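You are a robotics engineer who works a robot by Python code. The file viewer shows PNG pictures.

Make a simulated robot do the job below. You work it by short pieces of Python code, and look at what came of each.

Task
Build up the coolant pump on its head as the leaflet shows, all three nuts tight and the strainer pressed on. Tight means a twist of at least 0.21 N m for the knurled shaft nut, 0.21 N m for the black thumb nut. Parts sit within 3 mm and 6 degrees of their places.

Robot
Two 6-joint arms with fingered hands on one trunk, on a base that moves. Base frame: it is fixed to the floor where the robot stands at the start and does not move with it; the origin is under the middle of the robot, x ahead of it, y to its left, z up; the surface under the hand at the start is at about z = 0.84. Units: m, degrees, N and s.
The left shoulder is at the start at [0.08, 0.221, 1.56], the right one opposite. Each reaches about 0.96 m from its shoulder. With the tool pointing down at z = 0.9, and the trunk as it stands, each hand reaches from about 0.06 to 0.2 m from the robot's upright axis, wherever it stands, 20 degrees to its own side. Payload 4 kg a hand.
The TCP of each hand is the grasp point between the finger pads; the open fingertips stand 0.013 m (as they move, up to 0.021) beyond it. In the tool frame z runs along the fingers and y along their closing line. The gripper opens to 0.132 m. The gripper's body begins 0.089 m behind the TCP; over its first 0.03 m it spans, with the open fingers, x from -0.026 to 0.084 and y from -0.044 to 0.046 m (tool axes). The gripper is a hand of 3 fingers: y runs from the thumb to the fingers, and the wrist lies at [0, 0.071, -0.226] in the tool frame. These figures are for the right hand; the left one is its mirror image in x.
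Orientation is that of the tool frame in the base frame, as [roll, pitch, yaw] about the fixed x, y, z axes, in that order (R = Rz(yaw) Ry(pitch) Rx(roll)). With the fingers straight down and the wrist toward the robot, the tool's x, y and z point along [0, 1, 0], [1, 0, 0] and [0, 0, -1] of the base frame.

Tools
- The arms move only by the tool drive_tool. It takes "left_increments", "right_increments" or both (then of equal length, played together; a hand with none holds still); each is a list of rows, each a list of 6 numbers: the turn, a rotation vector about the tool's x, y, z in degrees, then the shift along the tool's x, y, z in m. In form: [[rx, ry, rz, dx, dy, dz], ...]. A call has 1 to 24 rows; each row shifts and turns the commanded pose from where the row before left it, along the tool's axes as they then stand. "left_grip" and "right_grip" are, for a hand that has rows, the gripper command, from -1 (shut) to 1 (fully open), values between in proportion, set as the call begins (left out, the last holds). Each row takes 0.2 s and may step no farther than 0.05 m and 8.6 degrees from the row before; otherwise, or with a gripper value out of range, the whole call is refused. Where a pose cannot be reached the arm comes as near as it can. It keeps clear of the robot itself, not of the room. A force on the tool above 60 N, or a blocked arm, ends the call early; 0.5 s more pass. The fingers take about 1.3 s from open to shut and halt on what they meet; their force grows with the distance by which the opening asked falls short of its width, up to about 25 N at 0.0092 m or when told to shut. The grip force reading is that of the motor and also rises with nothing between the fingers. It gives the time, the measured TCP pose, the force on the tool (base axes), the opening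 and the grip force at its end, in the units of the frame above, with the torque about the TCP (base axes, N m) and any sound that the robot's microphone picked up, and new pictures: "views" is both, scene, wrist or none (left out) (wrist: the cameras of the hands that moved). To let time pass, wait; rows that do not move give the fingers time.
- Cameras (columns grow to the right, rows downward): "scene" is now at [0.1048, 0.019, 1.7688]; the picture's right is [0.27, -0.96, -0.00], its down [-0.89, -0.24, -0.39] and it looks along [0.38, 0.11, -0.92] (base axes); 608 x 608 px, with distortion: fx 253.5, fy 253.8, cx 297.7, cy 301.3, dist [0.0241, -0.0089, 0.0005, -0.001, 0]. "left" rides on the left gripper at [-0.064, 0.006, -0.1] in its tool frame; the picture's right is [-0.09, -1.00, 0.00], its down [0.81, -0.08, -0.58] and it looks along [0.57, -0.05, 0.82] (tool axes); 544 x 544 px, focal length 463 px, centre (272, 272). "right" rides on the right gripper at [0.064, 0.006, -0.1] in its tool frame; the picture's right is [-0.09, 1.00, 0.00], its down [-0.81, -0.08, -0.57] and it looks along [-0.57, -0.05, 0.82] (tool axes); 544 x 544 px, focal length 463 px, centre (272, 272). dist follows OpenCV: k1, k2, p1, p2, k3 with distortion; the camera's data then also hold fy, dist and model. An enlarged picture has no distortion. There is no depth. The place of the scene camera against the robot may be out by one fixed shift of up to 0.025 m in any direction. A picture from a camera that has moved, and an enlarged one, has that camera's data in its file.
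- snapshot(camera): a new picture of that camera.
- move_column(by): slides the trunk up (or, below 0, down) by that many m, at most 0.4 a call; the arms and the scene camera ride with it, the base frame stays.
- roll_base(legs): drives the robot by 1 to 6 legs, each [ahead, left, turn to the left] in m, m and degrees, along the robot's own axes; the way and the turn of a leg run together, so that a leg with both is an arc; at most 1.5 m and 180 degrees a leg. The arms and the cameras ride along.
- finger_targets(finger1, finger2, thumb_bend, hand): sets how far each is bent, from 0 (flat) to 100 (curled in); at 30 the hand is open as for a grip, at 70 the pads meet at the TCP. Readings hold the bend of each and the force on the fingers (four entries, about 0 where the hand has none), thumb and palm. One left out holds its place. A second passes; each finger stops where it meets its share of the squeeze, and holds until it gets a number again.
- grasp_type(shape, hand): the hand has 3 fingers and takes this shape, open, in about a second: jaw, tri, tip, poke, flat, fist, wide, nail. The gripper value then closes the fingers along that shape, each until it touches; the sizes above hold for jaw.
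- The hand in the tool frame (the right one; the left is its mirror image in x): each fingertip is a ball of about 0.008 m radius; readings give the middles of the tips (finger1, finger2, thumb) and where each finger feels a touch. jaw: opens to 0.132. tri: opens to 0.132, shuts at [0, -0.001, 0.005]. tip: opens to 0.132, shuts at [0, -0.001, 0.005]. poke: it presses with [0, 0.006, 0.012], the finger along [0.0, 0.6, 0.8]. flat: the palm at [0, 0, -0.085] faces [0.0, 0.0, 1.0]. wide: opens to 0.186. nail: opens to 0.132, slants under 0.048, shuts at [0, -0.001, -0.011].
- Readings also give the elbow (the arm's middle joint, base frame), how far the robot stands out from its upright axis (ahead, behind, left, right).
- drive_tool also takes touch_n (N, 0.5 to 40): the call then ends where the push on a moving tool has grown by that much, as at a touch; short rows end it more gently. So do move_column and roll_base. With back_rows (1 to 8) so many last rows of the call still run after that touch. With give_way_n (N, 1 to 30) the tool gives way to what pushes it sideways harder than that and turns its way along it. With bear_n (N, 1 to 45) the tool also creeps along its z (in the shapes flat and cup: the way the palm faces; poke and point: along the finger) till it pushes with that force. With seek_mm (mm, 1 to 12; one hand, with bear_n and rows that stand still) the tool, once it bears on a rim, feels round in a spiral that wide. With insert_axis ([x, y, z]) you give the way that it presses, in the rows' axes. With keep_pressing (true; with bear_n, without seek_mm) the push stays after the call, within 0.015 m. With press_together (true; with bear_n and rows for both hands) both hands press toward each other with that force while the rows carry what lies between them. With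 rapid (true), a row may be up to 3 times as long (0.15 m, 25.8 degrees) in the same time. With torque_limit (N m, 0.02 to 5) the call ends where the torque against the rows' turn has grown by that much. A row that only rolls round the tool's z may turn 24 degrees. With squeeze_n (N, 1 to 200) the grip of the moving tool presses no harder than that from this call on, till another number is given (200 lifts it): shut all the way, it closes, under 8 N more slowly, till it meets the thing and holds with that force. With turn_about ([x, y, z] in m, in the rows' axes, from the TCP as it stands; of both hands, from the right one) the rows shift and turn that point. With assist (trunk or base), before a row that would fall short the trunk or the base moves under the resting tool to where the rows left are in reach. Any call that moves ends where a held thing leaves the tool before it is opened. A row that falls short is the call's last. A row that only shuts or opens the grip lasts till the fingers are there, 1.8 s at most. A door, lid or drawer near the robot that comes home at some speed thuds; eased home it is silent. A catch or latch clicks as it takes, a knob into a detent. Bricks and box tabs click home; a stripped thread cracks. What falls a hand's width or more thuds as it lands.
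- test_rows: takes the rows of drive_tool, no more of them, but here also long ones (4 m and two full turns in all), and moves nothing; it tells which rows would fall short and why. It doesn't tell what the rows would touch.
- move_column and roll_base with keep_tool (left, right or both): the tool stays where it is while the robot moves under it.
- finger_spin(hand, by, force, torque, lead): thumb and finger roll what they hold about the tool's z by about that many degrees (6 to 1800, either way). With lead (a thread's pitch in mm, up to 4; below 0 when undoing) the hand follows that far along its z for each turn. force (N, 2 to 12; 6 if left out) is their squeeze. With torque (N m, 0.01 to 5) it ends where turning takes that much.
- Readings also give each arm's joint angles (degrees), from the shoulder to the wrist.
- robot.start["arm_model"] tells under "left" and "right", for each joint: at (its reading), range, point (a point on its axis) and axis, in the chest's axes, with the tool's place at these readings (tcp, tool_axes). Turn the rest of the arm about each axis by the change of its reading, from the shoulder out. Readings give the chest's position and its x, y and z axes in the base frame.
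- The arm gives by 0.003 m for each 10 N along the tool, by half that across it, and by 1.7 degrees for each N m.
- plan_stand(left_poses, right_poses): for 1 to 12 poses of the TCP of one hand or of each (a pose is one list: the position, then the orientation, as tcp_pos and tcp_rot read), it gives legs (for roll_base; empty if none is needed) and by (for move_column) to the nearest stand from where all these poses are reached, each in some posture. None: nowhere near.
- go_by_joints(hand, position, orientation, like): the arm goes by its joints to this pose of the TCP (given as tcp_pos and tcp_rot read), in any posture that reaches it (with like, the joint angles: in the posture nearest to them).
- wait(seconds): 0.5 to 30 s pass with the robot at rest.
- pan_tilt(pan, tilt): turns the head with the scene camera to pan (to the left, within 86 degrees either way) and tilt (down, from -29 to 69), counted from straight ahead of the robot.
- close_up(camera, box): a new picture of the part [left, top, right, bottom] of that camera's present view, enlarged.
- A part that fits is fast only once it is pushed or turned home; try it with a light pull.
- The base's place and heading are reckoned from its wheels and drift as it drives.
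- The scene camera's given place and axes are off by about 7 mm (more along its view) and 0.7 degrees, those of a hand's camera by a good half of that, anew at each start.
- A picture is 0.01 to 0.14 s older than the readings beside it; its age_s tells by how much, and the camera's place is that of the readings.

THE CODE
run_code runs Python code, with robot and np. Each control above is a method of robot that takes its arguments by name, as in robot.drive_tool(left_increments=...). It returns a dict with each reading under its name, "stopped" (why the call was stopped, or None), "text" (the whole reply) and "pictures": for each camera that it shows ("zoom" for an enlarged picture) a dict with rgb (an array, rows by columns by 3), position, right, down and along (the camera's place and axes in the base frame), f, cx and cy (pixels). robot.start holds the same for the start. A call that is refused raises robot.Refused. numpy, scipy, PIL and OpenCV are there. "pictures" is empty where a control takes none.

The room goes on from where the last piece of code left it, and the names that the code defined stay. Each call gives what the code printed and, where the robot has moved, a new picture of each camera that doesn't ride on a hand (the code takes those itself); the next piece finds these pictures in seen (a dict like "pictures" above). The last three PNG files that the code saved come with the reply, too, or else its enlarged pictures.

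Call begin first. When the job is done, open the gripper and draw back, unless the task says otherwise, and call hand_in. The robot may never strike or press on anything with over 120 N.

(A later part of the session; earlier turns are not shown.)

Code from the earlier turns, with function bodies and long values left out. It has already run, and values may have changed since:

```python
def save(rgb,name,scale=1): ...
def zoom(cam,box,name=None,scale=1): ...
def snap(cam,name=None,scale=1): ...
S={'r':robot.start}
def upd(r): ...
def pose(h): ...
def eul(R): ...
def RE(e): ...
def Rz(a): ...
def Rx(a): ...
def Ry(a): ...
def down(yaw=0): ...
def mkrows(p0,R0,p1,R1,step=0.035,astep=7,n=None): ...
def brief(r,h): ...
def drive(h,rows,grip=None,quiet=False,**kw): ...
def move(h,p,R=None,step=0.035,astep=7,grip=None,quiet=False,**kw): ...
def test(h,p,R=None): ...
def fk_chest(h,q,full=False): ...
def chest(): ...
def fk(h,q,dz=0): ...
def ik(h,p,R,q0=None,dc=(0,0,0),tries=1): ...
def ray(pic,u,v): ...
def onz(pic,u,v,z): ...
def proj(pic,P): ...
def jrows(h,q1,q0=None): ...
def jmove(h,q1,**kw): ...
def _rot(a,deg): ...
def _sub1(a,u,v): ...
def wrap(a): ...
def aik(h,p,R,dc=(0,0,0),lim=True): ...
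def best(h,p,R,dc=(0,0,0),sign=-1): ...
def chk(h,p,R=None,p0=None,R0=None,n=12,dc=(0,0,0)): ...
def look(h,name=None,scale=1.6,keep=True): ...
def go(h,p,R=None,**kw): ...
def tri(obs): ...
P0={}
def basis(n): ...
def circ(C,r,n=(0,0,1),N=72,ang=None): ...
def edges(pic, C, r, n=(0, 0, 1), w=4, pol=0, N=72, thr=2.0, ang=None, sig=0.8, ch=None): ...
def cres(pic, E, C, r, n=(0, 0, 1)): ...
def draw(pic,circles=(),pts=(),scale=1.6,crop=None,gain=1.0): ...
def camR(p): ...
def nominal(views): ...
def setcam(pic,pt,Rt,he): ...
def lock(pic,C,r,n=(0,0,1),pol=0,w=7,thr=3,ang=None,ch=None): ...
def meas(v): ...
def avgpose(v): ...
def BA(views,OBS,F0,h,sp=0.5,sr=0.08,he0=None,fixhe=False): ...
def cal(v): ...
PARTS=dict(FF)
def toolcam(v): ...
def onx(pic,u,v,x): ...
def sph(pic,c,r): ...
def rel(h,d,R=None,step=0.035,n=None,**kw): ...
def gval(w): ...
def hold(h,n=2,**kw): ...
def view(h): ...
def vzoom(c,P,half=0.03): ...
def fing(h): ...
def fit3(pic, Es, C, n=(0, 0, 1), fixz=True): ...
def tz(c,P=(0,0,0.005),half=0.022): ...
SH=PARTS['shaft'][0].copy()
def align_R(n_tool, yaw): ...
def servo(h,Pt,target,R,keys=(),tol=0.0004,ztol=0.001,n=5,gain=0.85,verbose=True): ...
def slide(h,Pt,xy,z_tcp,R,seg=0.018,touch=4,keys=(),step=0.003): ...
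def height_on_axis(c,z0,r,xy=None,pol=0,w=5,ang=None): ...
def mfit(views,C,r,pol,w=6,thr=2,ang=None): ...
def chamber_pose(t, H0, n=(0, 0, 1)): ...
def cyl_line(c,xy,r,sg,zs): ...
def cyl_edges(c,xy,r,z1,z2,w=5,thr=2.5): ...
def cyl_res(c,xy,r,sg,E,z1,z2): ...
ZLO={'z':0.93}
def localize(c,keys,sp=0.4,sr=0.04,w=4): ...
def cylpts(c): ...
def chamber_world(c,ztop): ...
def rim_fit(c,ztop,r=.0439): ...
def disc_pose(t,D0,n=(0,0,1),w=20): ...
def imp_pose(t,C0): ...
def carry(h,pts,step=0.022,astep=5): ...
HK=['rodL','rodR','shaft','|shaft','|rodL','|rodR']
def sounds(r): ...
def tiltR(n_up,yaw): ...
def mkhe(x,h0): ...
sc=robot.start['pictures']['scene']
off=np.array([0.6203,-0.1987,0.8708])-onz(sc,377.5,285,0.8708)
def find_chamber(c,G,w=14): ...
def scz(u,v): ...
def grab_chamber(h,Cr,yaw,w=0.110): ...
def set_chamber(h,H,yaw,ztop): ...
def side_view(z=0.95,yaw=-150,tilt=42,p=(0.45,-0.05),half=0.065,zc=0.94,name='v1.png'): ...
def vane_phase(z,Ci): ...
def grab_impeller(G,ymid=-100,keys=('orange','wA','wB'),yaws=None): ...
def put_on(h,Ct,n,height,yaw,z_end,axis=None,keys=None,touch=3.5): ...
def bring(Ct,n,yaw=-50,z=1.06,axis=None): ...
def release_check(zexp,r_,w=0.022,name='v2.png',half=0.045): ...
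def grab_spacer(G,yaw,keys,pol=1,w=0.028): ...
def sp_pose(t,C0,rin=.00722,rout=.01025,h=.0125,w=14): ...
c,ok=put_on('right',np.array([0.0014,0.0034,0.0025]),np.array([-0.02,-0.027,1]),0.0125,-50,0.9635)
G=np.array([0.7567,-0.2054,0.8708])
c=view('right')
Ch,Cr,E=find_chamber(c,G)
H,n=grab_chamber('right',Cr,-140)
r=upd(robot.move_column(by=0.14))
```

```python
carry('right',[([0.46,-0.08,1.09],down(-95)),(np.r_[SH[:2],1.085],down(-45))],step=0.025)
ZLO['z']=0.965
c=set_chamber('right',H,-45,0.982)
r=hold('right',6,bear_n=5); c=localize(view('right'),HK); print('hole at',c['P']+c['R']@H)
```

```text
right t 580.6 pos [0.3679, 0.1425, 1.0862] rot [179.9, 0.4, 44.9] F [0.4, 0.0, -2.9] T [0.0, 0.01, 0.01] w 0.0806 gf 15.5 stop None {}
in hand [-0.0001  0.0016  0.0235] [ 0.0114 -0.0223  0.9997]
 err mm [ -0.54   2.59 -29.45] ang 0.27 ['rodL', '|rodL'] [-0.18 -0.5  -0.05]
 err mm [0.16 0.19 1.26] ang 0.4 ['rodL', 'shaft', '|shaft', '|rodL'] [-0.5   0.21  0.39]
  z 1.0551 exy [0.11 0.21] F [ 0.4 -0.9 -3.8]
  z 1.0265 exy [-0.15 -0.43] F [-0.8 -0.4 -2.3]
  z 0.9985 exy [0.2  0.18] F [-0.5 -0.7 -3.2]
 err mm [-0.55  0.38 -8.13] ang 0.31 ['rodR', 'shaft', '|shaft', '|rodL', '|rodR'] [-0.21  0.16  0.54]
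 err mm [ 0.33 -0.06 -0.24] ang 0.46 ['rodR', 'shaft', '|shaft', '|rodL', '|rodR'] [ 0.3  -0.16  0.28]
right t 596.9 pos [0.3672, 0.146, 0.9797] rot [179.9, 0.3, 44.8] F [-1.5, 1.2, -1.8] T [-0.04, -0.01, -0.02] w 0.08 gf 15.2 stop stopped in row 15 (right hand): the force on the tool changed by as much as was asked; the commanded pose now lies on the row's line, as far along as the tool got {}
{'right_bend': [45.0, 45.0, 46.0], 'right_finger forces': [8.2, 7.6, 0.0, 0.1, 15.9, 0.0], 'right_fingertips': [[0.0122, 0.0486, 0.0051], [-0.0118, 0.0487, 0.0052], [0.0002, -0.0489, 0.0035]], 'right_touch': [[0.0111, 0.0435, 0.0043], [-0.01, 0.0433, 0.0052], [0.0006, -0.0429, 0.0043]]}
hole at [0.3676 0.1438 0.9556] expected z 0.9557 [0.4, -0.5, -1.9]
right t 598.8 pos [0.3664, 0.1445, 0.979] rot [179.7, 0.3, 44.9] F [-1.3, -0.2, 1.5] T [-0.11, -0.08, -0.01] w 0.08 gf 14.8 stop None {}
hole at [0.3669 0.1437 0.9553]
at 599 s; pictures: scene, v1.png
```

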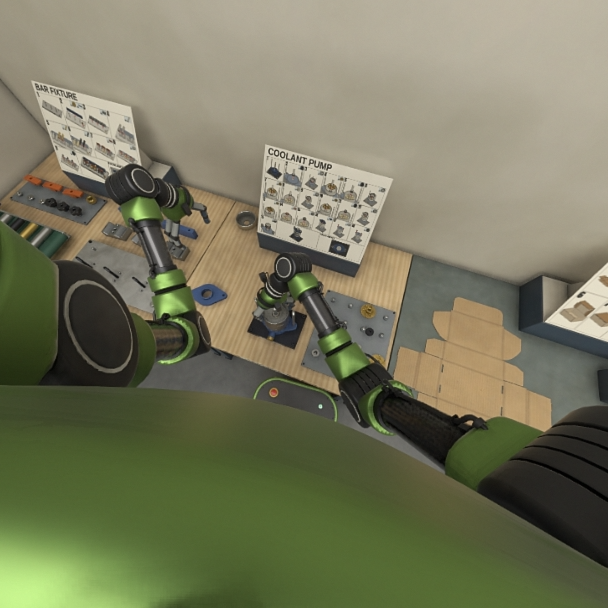

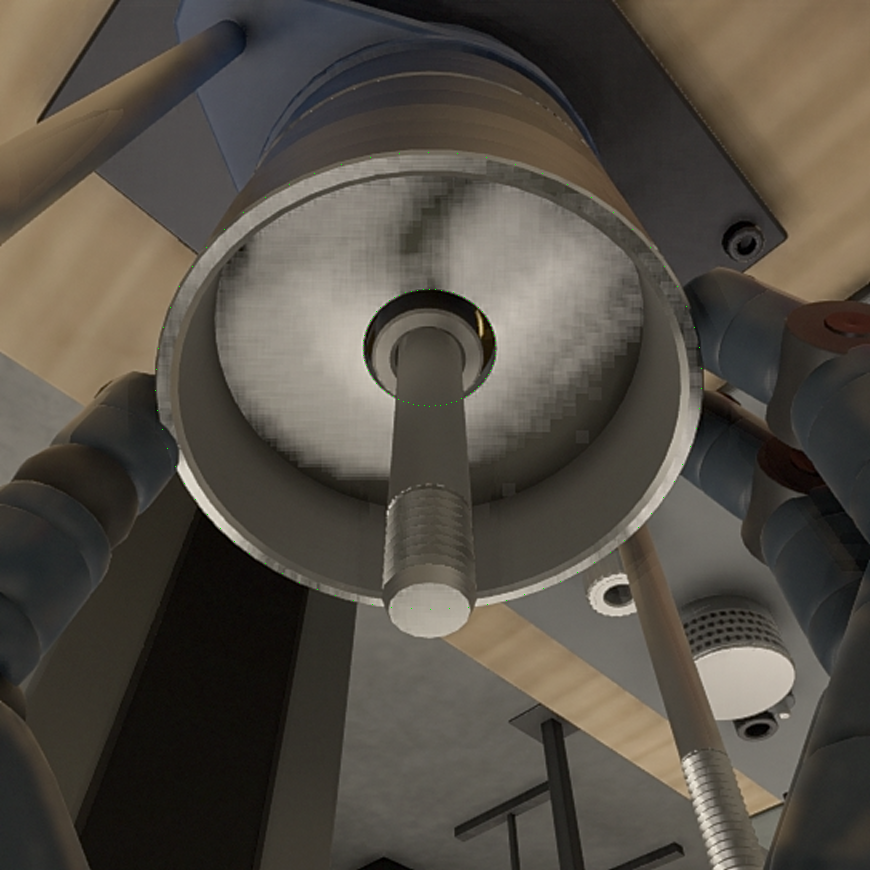

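```python
r=hold('right',2,grip=gval(0.098)); print(sounds(r))
r=rel('right',[0,0,0.09],step=0.015,touch_n=5)
go('right',[0.44,-0.06,1.06],down(-105),quiet=True)
c,zz=side_view(z=0.955,zc=0.95,half=0.062)
save(draw(zz,[(np.r_[SH[:2],h_],.0444) for h_ in(0.982,)],gain=1.5),'v2.png')
go('right',[0.50,-0.17,0.96],down(-100),quiet=True)
r=upd(robot.grasp_type(shape='nail',hand='right'))
G=np.r_[PARTS['D3'][0][:2],0.8714]
go('right',G+[0,0,0.03],down(-100),grip=gval(0.046),quiet=True)
C1,n=grab_impeller(G)
```

```text
right t 601.0 pos [0.3662, 0.1445, 0.9792] rot [-180.0, 0.3, 45.0] F [0.1, 0.6, -0.1] T [0.03, -0.01, -0.01] w 0.0958 gf 0.1 stop None {}
[]
right t 605.1 pos [0.3657, 0.1456, 1.0674] rot [-180.0, 0.3, 45.0] F [-0.4, -0.2, 0.1] T [-0.02, 0.03, -0.01] w 0.0958 gf 0.1 stop None {}
(np.float64(18.5), np.float64(3.0), array([ -1.,   2.,   0.,  84.,  55., -69., 154.]))
hub [ 0.5059 -0.1784  0.8714] 0.007212035999411784 phase 19 yaw -129
 err mm [ -0.95   1.53 -23.33] ang 29.16 ['orange', 'wA', 'wB'] [-0.47 -0.62  0.54]
 err mm [ 0.37 -1.01 -1.13] ang 0.47 ['wA', 'wB'] [-0.28 -0.15  0.43]
 err mm [ 0.26  0.28 -0.08] ang 0.2 ['wA'] [-0.04  0.14  0.21]
right t 625.9 pos [0.5058, -0.1772, 0.8608] rot [179.9, -0.1, -39.0] F [0.3, -0.1, 1.9] T [0.0, -0.03, 0.04] w 0.026 gf 0.0 stop None {}
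{'right_bend': [68.0, 68.0, 48.0], 'right_finger forces': [0.3, 0.1, 0.1, 0.1, 1.4, 0.0], 'right_fingertips': [[0.0122, 0.0207, -0.0114], [-0.0119, 0.0208, -0.0109], [0.0001, -0.0221, -0.0121]], 'right_touch': [None, None, [-0.0007, -0.0209, -0.0003]]}
right t 627.7 pos [0.5055, -0.1771, 0.8591] rot [179.9, -0.1, -39.0] F [0.1, 2.1, 3.4] T [-0.01, -0.02, 0.03] w 0.0145 gf 7.7 stop None {}
{'right_bend': [71.0, 71.0, 51.0], 'right_finger forces': [4.1, 3.4, 0.0, 0.0, 9.8, 0.0], 'right_fingertips': [[0.0117, 0.0152, -0.0094], [-0.0119, 0.015, -0.0108], [0.0, -0.0166, -0.0134]], 'right_touch': [[0.0073, 0.0106, -0.0051], [-0.0069, 0.0101, -0.0064], [0.001, -0.0111, -0.0077]]}
hub top in tool [ 0.001   0.0014 -0.0118] [ 0.0007  0.0027 -0.0118] [0.0036 0.0015 1.    ]
[ 0.0008  0.0023 -0.0109] [-0.0093 -0.0006  1.    ]
right t 632.6 pos [0.5063, -0.1764, 0.878] rot [179.8, -0.1, -39.0] F [-0.5, -0.2, -1.3] T [-0.02, -0.02, -0.01] w 0.0144 gf 8.3 stop None {}
{'right_bend': [71.0, 72.0, 52.0], 'right_finger forces': [4.9, 3.5, 0.1, 0.1, 6.7, 0.1], 'right_fingertips': [[0.0124, 0.0147, -0.0104], [-0.0116, 0.0151, -0.0107], [0.0007, -0.0169, -0.0118]], 'right_touch': [[0.0067, 0.0098, -0.0049], [-0.0072, 0.0093, -0.0055], [0.0009, -0.0104, -0.0105]]}
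[ 0.0008  0.0025 -0.011 ] [-0.0037 -0.0043  1.    ]
at 635 s; pictures: scene, v2.png, v1.png
```

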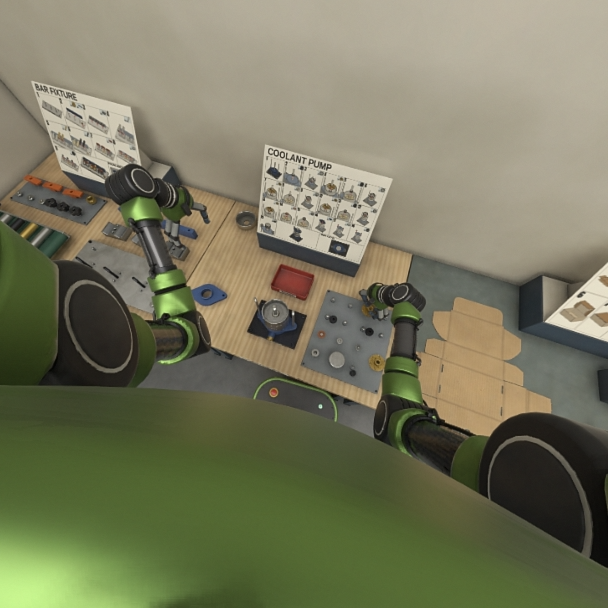

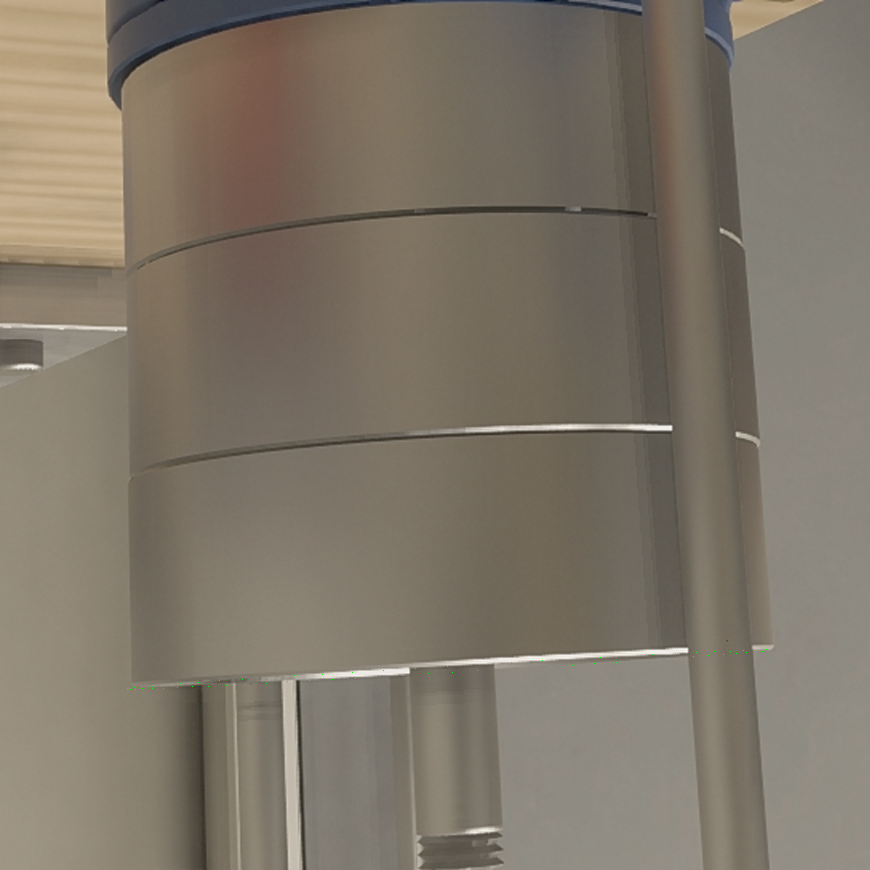

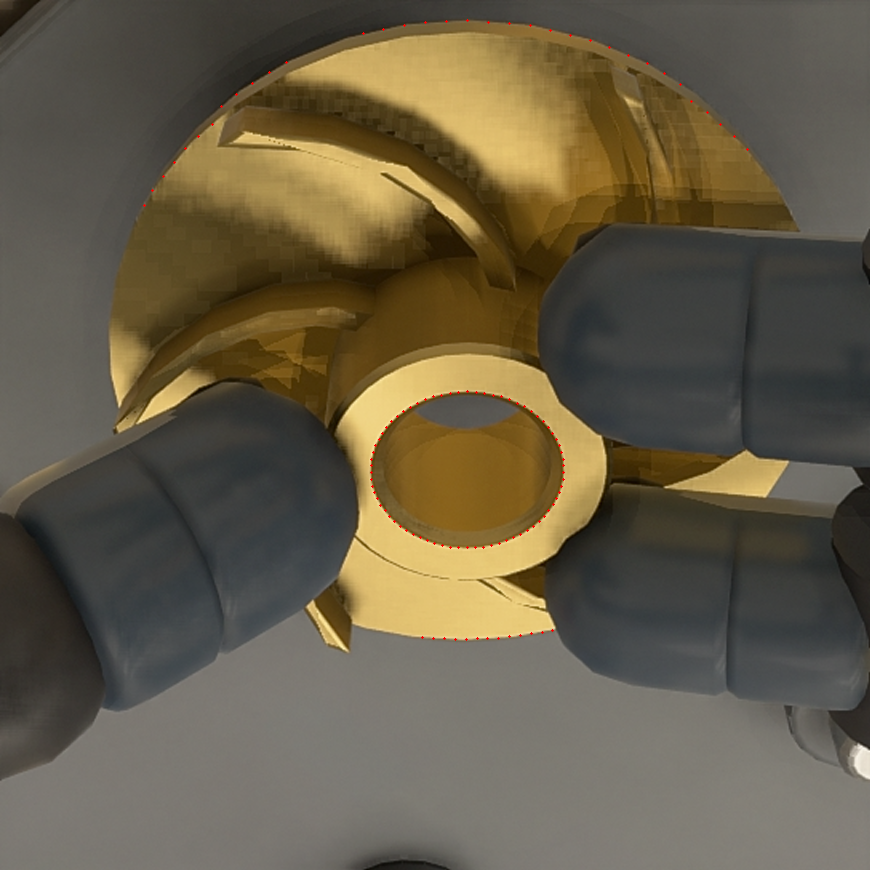

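```python
bring(C1,n)
c=view('right'); t=tz(c,(0,0,-0.005),0.034); C2,n2,E=imp_pose(t,C1); print(C2,n2)
assert np.linalg.norm(C2-C1)<0.001
c,ok=put_on('right',C2,(n+n2)/2,0.0155,-50,0.978); print(ok,c['P'])
if ok:
    release_check(0.9742,.0104)
    go('right',[0.36,-0.10,1.05],down(-100),quiet=True)
    r=upd(robot.grasp_type(shape='tip',hand='right')); hold('right',2,grip=gval(0.028),quiet=True)
    G=np.r_[P0['S3'][:2],0.859]; print(chk('right',G+[0,0,0.035],down(-100)),best('right',G,down(-100)))
    go('right',G+[0,0,0.04],down(-100)); c=view('right'); z=vzoom(c,G,0.03)
    save(np.hstack([draw(c,[(G,.0103)],gain=1.6),draw(z,[(G,.00722)],gain=1.8)]),'v1.png')
else: save(draw(c,gain=1.3),'v1.png')
```

```text
right t 641.4 pos [0.3656, 0.1455, 1.0607] rot [-179.8, -0.1, 40.1] F [0.0, -0.1, -1.0] T [0.0, -0.02, -0.01] w 0.013 gf 8.5 stop None {}
[ 0.0007  0.0027 -0.0104] [ 0.0287 -0.043   0.9987]
 err mm [ -0.51  -0.58 -32.36] ang 1.71 ['rodL', '|rodL'] [0.06 0.45 0.06]
 err mm [0.26 0.37 0.49] ang 0.21 ['rodL', '|shaft', '|rodL'] [-0.51  0.04 -0.49]
right t 649.3 pos [0.3662, 0.1455, 1.0119] rot [178.6, 0.5, 40.1] F [1.5, 0.2, -1.6] T [0.0, 0.03, -0.01] w 0.0138 gf 7.9 stop None {}
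{'right_bend': [71.0, 72.0, 52.0], 'right_finger forces': [6.3, 4.6, 0.1, 0.0, 6.4, 0.1], 'right_fingertips': [[0.0124, 0.0147, -0.0104], [-0.0116, 0.0143, -0.0118], [-0.0011, -0.0156, -0.0119]], 'right_touch': [[0.0064, 0.0102, -0.0051], [-0.0069, 0.0089, -0.0052], [0.0008, -0.0094, -0.0105]]}
  z 1.0117 exy [0.13 0.6 ] F [ 1.6  0.7 -0.5]
  z 0.9912 exy [-0.56  1.03] F [ 0.2  1.8 -0.7]
True [0.3648 0.1448 0.9784]
right t 655.8 pos [0.365, 0.1441, 0.9779] rot [178.6, 0.5, 40.1] F [0.1, -0.4, 0.1] T [0.0, 0.0, 0.0] w 0.0215 gf 0.1 stop None {}
[]
seat (array([0.3676, 0.1437, 0.9751]), np.float64(10.44), 50) expected 0.9742
(np.float64(21.9), np.float64(3.1), array([  4., -30.,   0., 110.,  41., -78.,  88.])) (array([  4.2614, -28.3435,   0.    , 102.5561,  41.6394, -74.3995,  84.0265]), np.float64(37.65646691289493))
right t 668.4 pos [0.2646, -0.1657, 0.899] rot [179.9, 0.0, -10.0] F [0.2, 0.7, -0.4] T [0.0, 0.01, -0.03] w 0.0296 gf 0.0 stop None {}
at 669 s; pictures: scene, v2.png, v1.png
```

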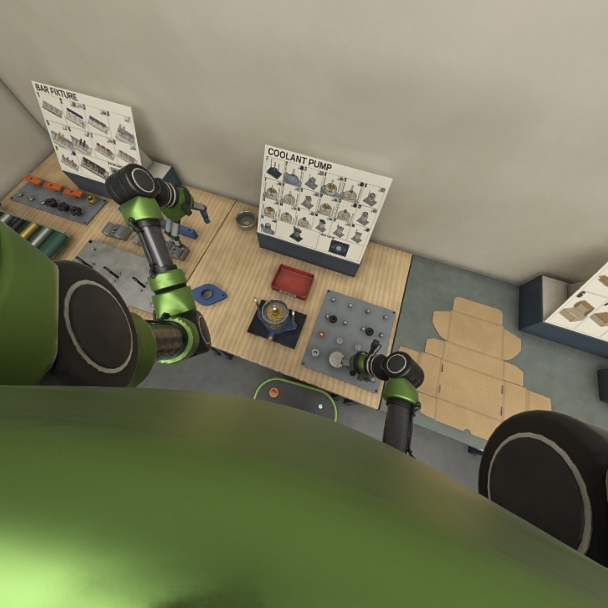

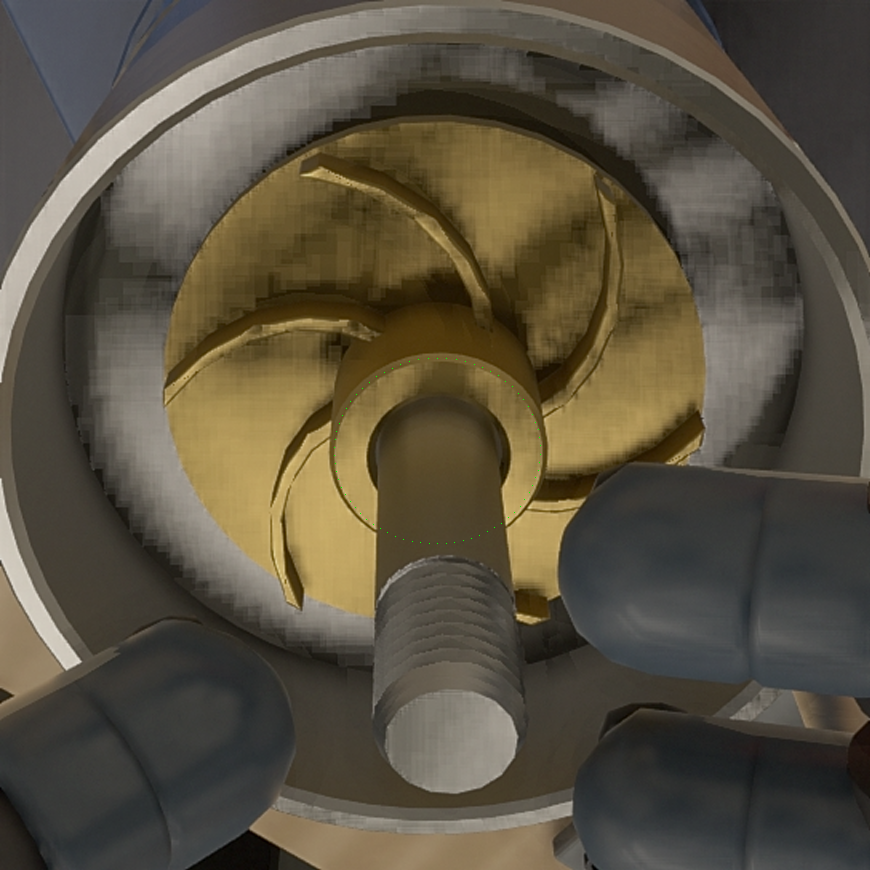

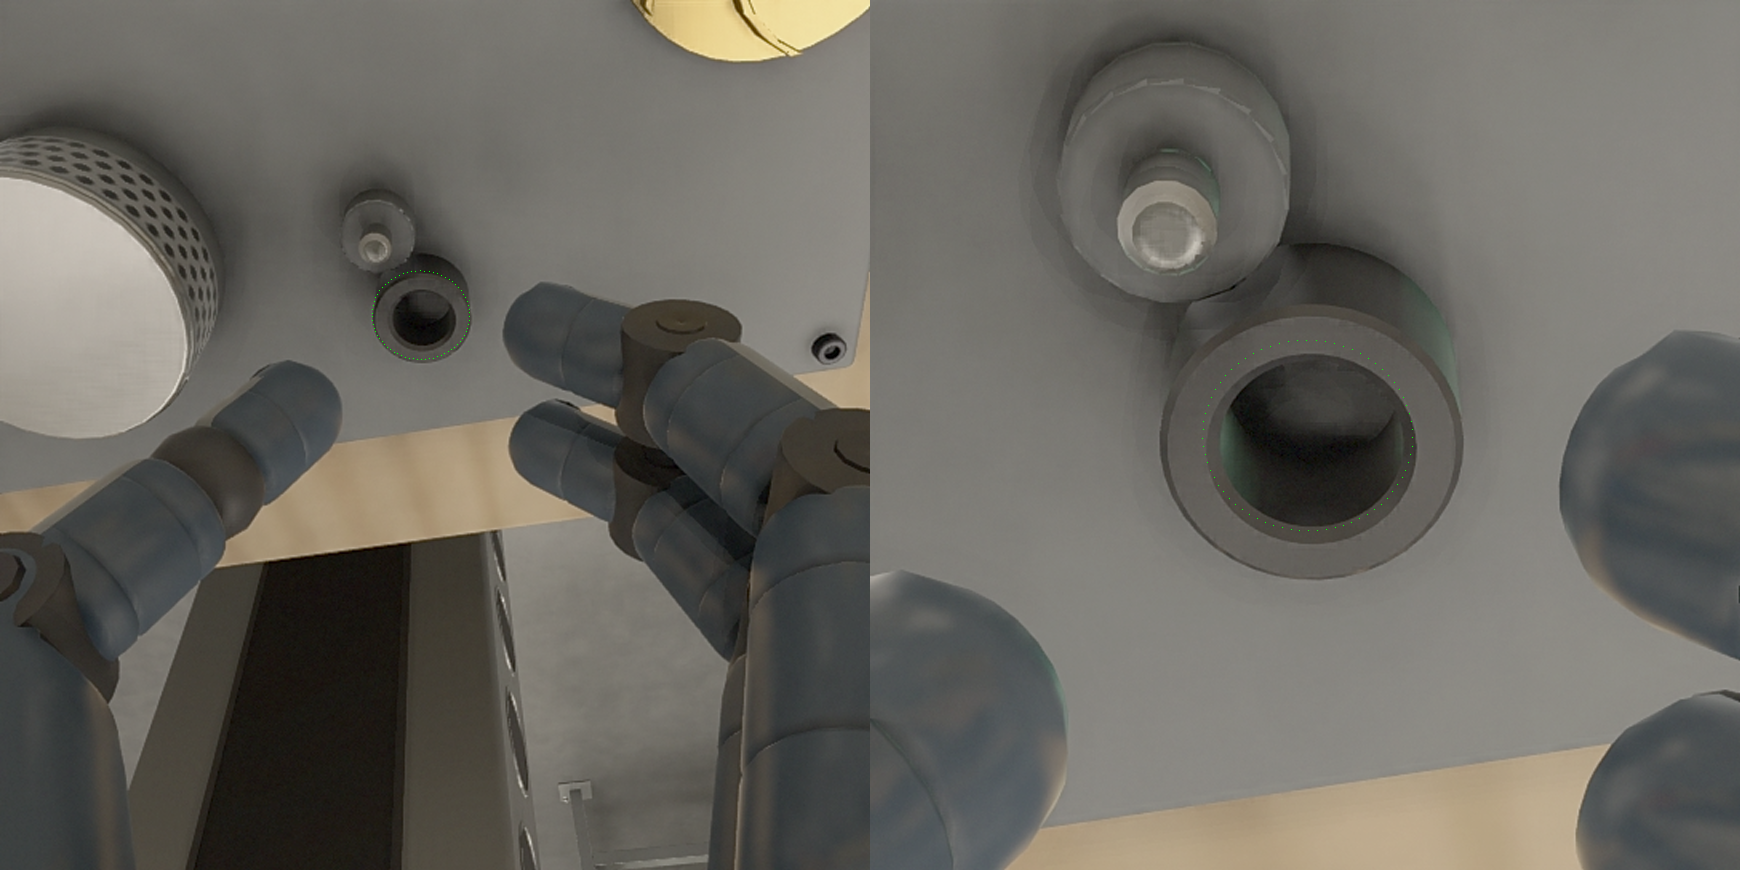

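```python
C1,n=grab_spacer(G+[-0.0008,-0.0002,0],-90,(),w=0.026)
```

```text
spacer [ 0.2644 -0.1649  0.859 ] 0.007234469124668876 72
 err mm [ -1.61  -0.27 -14.53] ang 0.21 [] [0. 0. 0.]
 err mm [ 1.98  0.71 -1.06] ang 0.23 [] [0. 0. 0.]
 err mm [-0.7  -0.92  1.08] ang 0.21 [] [0. 0. 0.]
 err mm [ 0.16  0.18 -0.15] ang 0.19 [] [0. 0. 0.]
right t 679.5 pos [0.2648, -0.1643, 0.8621] rot [-179.8, -0.1, 0.0] F [-1.4, 0.1, 1.9] T [-0.04, 0.02, -0.03] w 0.0266 gf 0.0 stop stopped in row 12 (right hand): the force on the tool changed by as much as was asked; the commanded pose now lies on the row's line, as far along as the tool got {}
{'right_bend': [62.0, 62.0, 62.0], 'right_finger forces': [0.0, 2.3, 0.1, 0.0, 0.5, 0.0], 'right_fingertips': [[0.0124, 0.0205, 0.0054], [-0.0124, 0.0207, 0.0046], [0.0001, -0.0217, 0.0046]], 'right_touch': [None, [-0.0115, 0.0194, 0.0142], [-0.0004, -0.0237, 0.0149]]}
right t 681.1 pos [0.2649, -0.1641, 0.8623] rot [-179.9, -0.1, 0.0] F [-0.2, 0.2, 3.0] T [-0.03, 0.02, 0.01] w 0.0112 gf 5.3 stop None {}
{'right_bend': [68.0, 66.0, 66.0], 'right_finger forces': [2.5, 6.5, 0.0, 0.1, 7.2, 0.0], 'right_fingertips': [[0.0121, 0.0117, 0.0048], [-0.0126, 0.0147, 0.006], [0.0001, -0.0152, 0.0038]], 'right_touch': [[0.007, 0.0077, 0.005], [-0.0098, 0.011, 0.0085], [-0.0004, -0.0095, 0.0049]]}
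  pose [-0.0014  0.0032  0.0024] [ 0.0051 -0.0188  0.9998] 63 15 24 0.25
right t 684.3 pos [0.2646, -0.164, 0.9005] rot [-179.8, -0.1, 0.0] F [-0.3, -0.6, -0.7] T [-0.01, 0.0, 0.01] w 0.0104 gf 5.7 stop None {}
{'right_bend': [68.0, 66.0, 67.0], 'right_finger forces': [2.6, 4.3, 0.0, 0.0, 6.6, 0.0], 'right_fingertips': [[0.0121, 0.0117, 0.0048], [-0.0126, 0.0147, 0.006], [0.0001, -0.0152, 0.0038]], 'right_touch': [[0.0074, 0.0082, 0.006], [-0.0095, 0.01, 0.005], [-0.0001, -0.0083, 0.0041]]}
  pose [-0.0017  0.0031  0.003 ] [ 0.0033 -0.013   0.9999] 63 28 24 0.29
at 685 s; pictures: scene, v1.png
```

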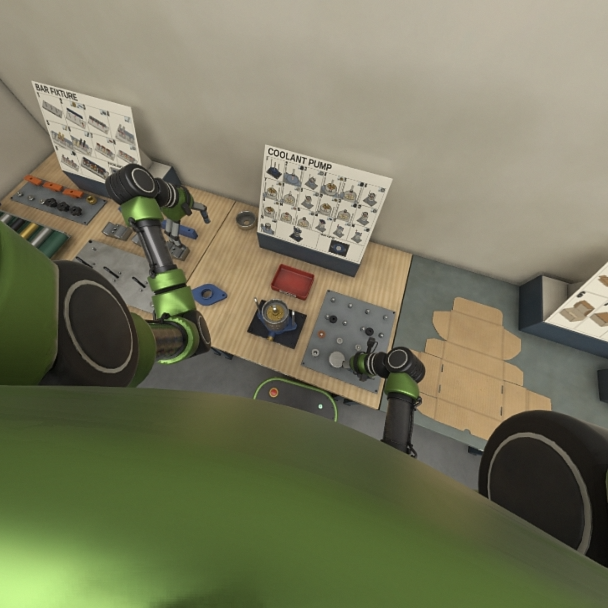

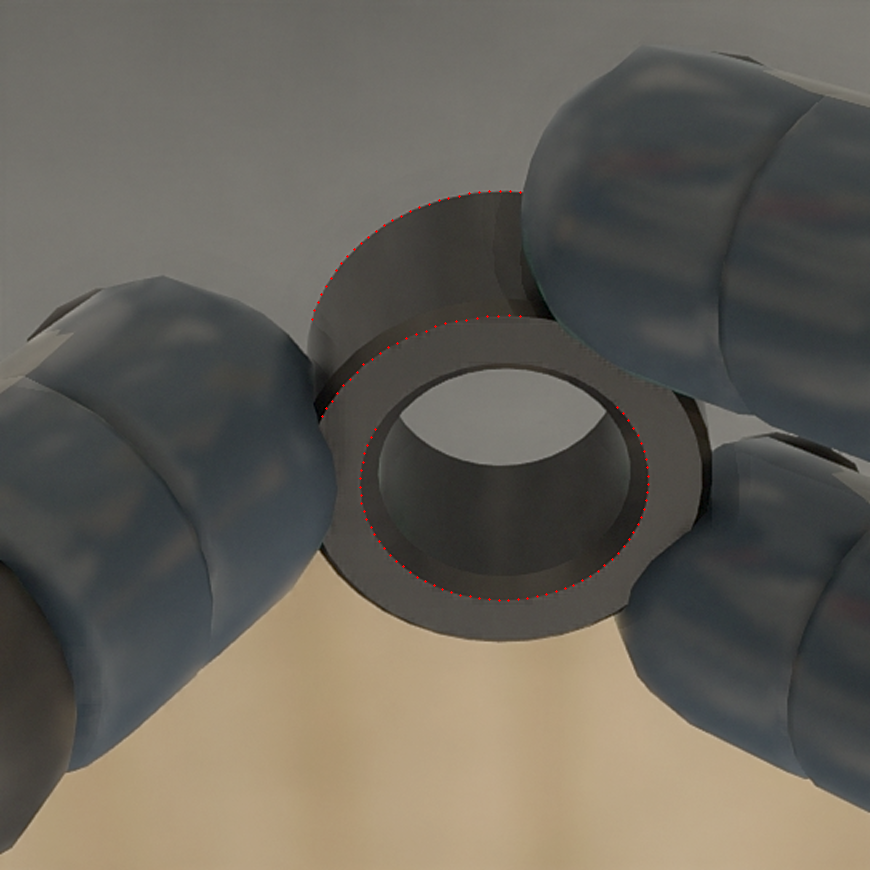

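```python
p=pose('right')[0]; carry('right',[([0.30,-0.15,0.95],None)])
bring(C1,n,z=1.07)
c=view('right'); t=tz(c); C2,n2,E=sp_pose(t,C1,w=9); save(draw(t,[],E,gain=1.5),'v2.png')
assert np.linalg.norm(C2-C1)<0.0012
ZLO['z']=0.98
c,ok=put_on('right',C2,(n+n2)/2,0.0125,-50,0.992); print(ok,c['P'])
if ok: release_check(0.987,.0098,w=0.024,name='v1.png',half=0.03)
else: save(draw(c,gain=1.3),'v1.png')
```

```text
right t 686.1 pos [0.2989, -0.151, 0.9508] rot [-179.8, -0.1, 0.0] F [0.4, 0.3, 0.2] T [0.01, 0.02, -0.01] w 0.0104 gf 5.6 stop None {}
right t 691.4 pos [0.3658, 0.1476, 1.0675] rot [179.0, 0.0, 39.7] F [0.0, -0.1, -0.3] T [0.0, -0.02, 0.0] w 0.0116 gf 6.5 stop None {}
  pose [-0.0014  0.0035  0.0028] [-0.005  -0.0401  0.9992] 63 22 24 0.26
 err mm [  0.63   0.43 -29.43] ang 0.58 ['rodL', 'shaft', '|shaft', '|rodL'] [-0.58  0.42  0.21]
 err mm [-0.5   0.45 -0.65] ang 0.35 ['rodL', '|shaft', '|rodL'] [ 0.3   0.26 -0.18]
 err mm [-0.05 -0.92 -0.17] ang 0.4 ['rodL', '|shaft', '|rodL'] [-0.29 -0.29  0.07]
 err mm [ 0.64 -0.62  0.36] ang 0.44 ['rodL', '|shaft', '|rodL'] [-0.87 -0.24  0.34]
 err mm [ 0.43 -0.13 -0.11] ang 0.38 ['rodL', '|shaft', '|rodL'] [0.02 0.4  0.16]
right t 702.9 pos [0.3669, 0.1467, 1.0222] rot [178.3, 0.0, 39.6] F [-1.2, 0.9, 0.0] T [-0.02, 0.03, -0.03] w 0.0113 gf 5.8 stop None {}
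{'right_bend': [67.0, 66.0, 66.0], 'right_finger forces': [2.4, 4.6, 0.0, 0.1, 7.5, 0.0], 'right_fingertips': [[0.0121, 0.0117, 0.0048], [-0.0118, 0.0149, 0.0055], [0.0004, -0.0146, 0.0045]], 'right_touch': [[0.0068, 0.0081, 0.0049], [-0.0086, 0.0096, 0.0035], [-0.0001, -0.0077, 0.0039]]}
  z 1.0219 exy [-0.56  0.81] F [-1.6  0.5  0.1]
  z 1.0018 exy [0.19 0.59] F [-0.4 -0.8  0.5]
True [0.3667 0.1468 0.9916]
right t 709.1 pos [0.3673, 0.1474, 0.9917] rot [178.3, 0.0, 39.6] F [0.0, 1.3, -0.4] T [0.0, 0.0, 0.0] w 0.0217 gf 0.1 stop None {}
[]
seat (array([0.3678, 0.1435, 0.9865]), np.float64(10.16), 27) expected 0.987
at 714 s; pictures: scene, v2.png, v1.png
```

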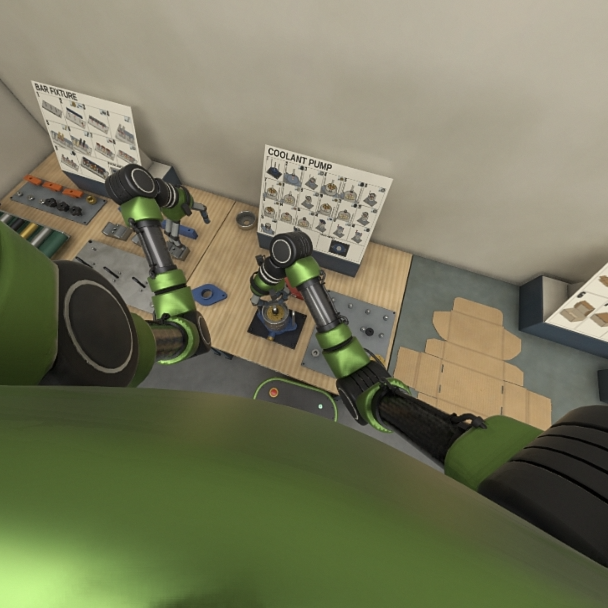

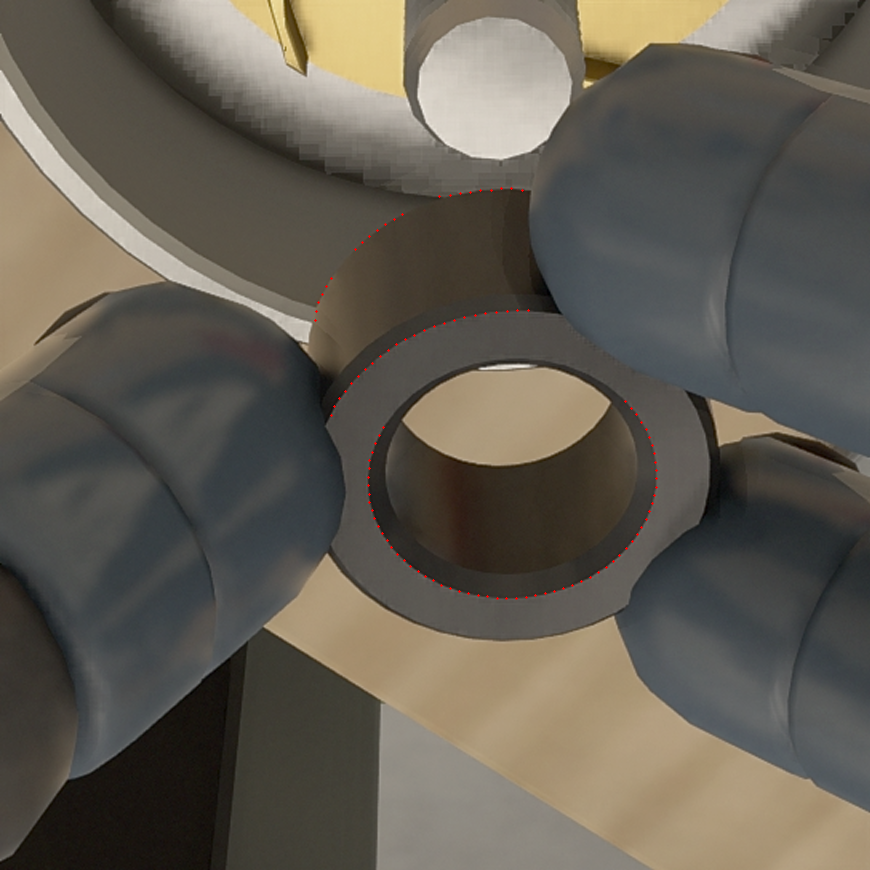

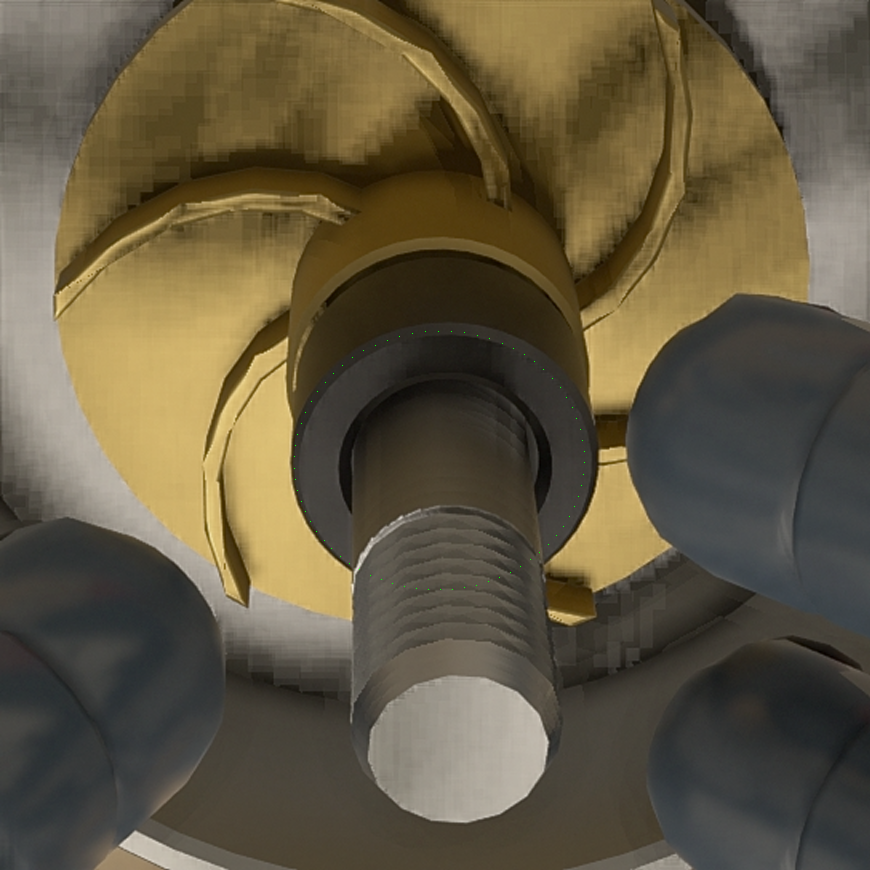

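```python
def elbow(h,q,dz=0):
    c,C=chest(); return c+C@fk_chest(h,q,True)[2][3]+[0,0,dz]
Rpk=Ry(-25)@down(-135)
for p in([0.55,-0.30,1.26],[0.6,-0.33,1.25]):
    q,m=best('right',p,Rpk); print(q,m,elbow('right',q,-0.26))
for p in([0.66,0.45,1.22],[0.70,0.46,1.22]):
    q,m=best('left',p,down(165)); print(q,m,elbow('left',q,-0.26))
go('right',[0.46,-0.12,1.10],down(-105),quiet=True)
print(chk('right',[0.6,-0.33,1.25],Rpk),chk('left',[0.68,0.46,1.22],down(165)))
```

```text
[ 21.4932  11.6178   0.     129.554   43.9792 -93.85   129.6592] 17.44598254841827 [ 0.1827 -0.2609  0.9403]
[ 22.8187  17.5002   0.     118.3787  44.8014 -90.6812 125.3264] 24.31878937253005 [ 0.2151 -0.2773  0.9538]
[ 25.56    38.5233   0.      84.7524  24.6257 -90.7442 147.0277] 24.25584422119661 [0.3153 0.3358 1.0295]
[ 24.7865  44.6186   0.      73.2622  24.2843 -85.5567 145.401 ] 26.599014466982283 [0.3414 0.344  1.059 ]
(np.float64(13.7), np.float64(2.8), array([ 23.,  17.,   0., 118.,  45., -91., 125.])) (np.float64(21.2), np.float64(3.4), array([ 26.,  42.,   0.,  79.,  25., -88., 146.]))
at 716 s; pictures: scene
```

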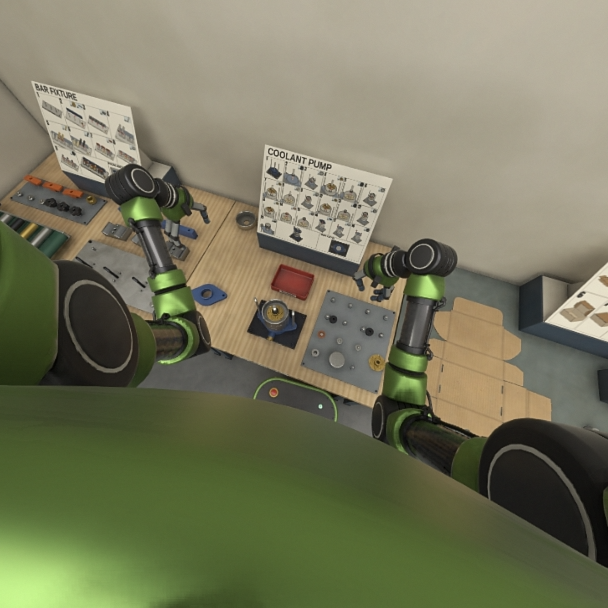

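```python
go('right',[0.65,-0.36,1.26],Rpk); go('left',[0.68,0.46,1.23],down(165),grip=gval(0.112))
print(S['r']['right_elbow'],S['r']['left_elbow'])
r=upd(robot.move_column(by=-0.26,touch_n=10)); brief(r,'left'); print(r['chest position'],r['right_elbow'],r['left_elbow'])
G=np.array([0.785,0.415,0.8708])
print(chk('left',np.r_[0.77,0.42,0.95],down(168)))
go('left',[0.77,0.42,0.95],down(168),step=0.02)
c=view('left'); save(draw(c,[(G,.0439),(G-[0,0,.0263],.0128)],gain=1.2),'v1.png')
```

```text
right t 719.1 pos [0.6472, -0.361, 1.2588] rot [-161.8, -17.3, -47.7] F [-0.3, -1.6, -0.1] T [0.03, -0.05, 0.03] w 0.0217 gf 0.0 stop None {}
left t 721.2 pos [0.679, 0.461, 1.2307] rot [179.8, 0.1, -105.1] F [0.6, -0.1, -0.1] T [0.01, 0.01, 0.01] w 0.1112 gf 0.0 stop None {}
[0.255, -0.2989, 1.2364] [0.3269, 0.3424, 1.3061]
left t 738.2 pos [0.6786, 0.4602, 0.9706] rot [179.9, 0.1, -105.1] F [0.4, -0.1, -0.1] T [0.01, 0.0, 0.03] w 0.1112 gf 0.0 stop None {}
[0.0032, 0.0006, 1.3039] [0.2519, -0.2974, 0.9772] [0.3302, 0.3436, 1.0491]
(np.float64(22.7), np.float64(2.6), array([ 19.,  53.,   0.,  55.,  20., -73., 149.]))
left t 739.9 pos [0.7691, 0.4215, 0.9517] rot [-179.9, 0.1, -101.8] F [-0.4, 0.8, -0.8] T [0.0, 0.01, 0.01] w 0.1112 gf 0.1 stop None {}
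at 740 s; pictures: scene, v1.png
```

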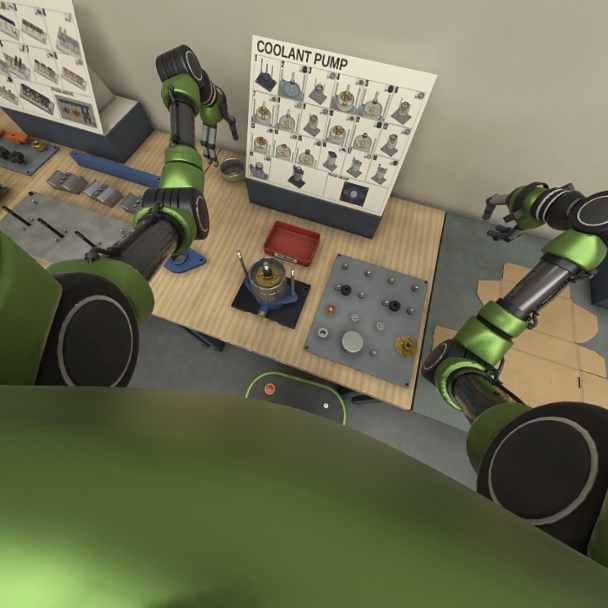

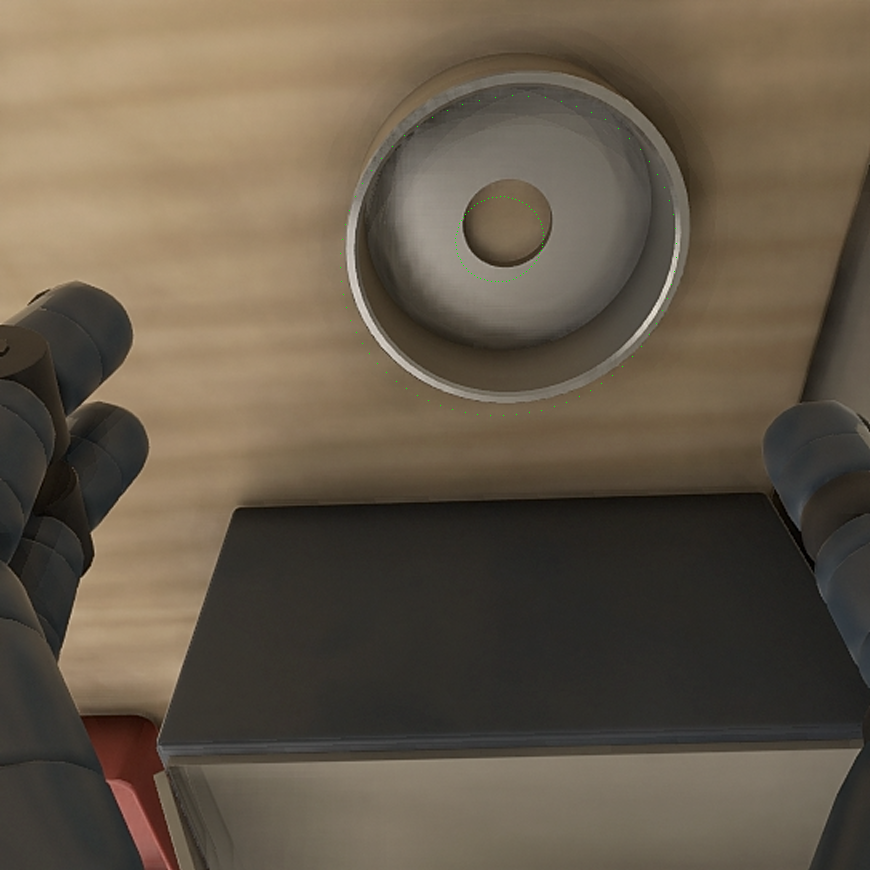

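```python
Ch,Cr,E=find_chamber(c,onz(c,507/1.6,223/1.6,0.8445)); print('wall',onz(c,840/1.6,275/1.6,0.84)); print(chk('left',np.r_[Cr[:2],0.866],down(170)))
H,n=grab_chamber('left',Cr,170)
carry('left',[([0.75,0.43,0.95],None),([0.62,0.43,0.96],down(155))],step=0.025)
zoom('scene',[245,125,335,205],'z1.png',1.7); zoom('scene',[315,135,405,215],'z2.png',1.7)
```

```text
hole [0.7876 0.4195 0.8445] 12.95 rim [0.7878 0.4196 0.8708] 44.26
wall [0.8887 0.3901 0.84  ]
(np.float64(22.9), np.float64(2.6), array([ 18.,  56.,   0.,  35.,  21., -56., 145.]))
 err mm [ 18.84  -2.32 -54.32] ang 1.85 [] [0. 0. 0.]
 err mm [-2.38  2.25  0.34] ang 0.5 [] [0. 0. 0.]
 err mm [ 1.76 -0.98  0.25] ang 0.42 [] [0. 0. 0.]
hole [0.7883 0.4202 0.8445] 12.84 rim [0.7884 0.4205 0.8708] 43.93
left t 748.5 pos [0.7883, 0.4195, 0.8686] rot [179.7, 0.0, -100.3] F [0.3, 0.1, 0.1] T [0.0, -0.01, -0.01] w 0.1112 gf 0.0 stop None {}
left t 750.8 pos [0.7884, 0.42, 0.8685] rot [179.6, 0.0, -100.4] F [0.1, 0.8, 0.3] T [0.01, 0.04, 0.03] w 0.0804 gf 15.6 stop None {}
{'left_bend': [45.0, 45.0, 46.0], 'left_finger forces': [7.5, 7.7, 0.1, 0.1, 15.7, 0.1], 'left_fingertips': [[-0.0122, 0.0499, 0.0054], [0.0119, 0.0488, 0.0049], [0.0001, -0.0495, 0.0044]], 'left_touch': [[-0.0096, 0.0434, 0.005], [0.0111, 0.0441, 0.0046], [0.0014, -0.0424, 0.0036]]}
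[ 0.     -0.      0.0242] [ 0.0002 -0.      0.024 ] [ 0.0077 -0.0065  0.9999] 0.22500828375940946
left t 754.0 pos [0.7888, 0.4197, 0.9107] rot [179.8, 0.0, -100.4] F [0.0, -1.3, -2.6] T [-0.04, 0.01, 0.01] w 0.0807 gf 15.4 stop None {}
[ 0.0004 -0.      0.0244] [ 0.0106 -0.001   0.9999] 0.23888508640343836
left t 755.7 pos [0.7621, 0.4255, 0.9391] rot [179.9, 0.0, -100.4] F [0.4, -0.8, -0.7] T [0.01, 0.07, 0.01] w 0.0352 gf 0.0 stop stopped in row 3 (left hand): the held thing left the tool; the commanded pose is now the measured one {}
Traceback (most recent call last):
  File "code83", line 4, in <module>
    carry('left',[([0.75,0.43,0.95],None),([0.62,0.43,0.96],down(155))],step=0.025)
    ~~~~~^^^^^^^^^^^^^^^^^^^^^^^^^^^^^^^^^^^^^^^^^^^^^^^^^^^^^^^^^^^^^^^^^^^^^^^^^^
  File "code48", line 15, in carry
    if r['stopped']: raise RuntimeError(r['stopped'])
                     ^^^^^^^^^^^^^^^^^^^^^^^^^^^^^^^^
RuntimeError: stopped in row 3 (left hand): the held thing left the tool; the commanded pose is now the measured one
at 756 s; pictures: scene, v1.png
```

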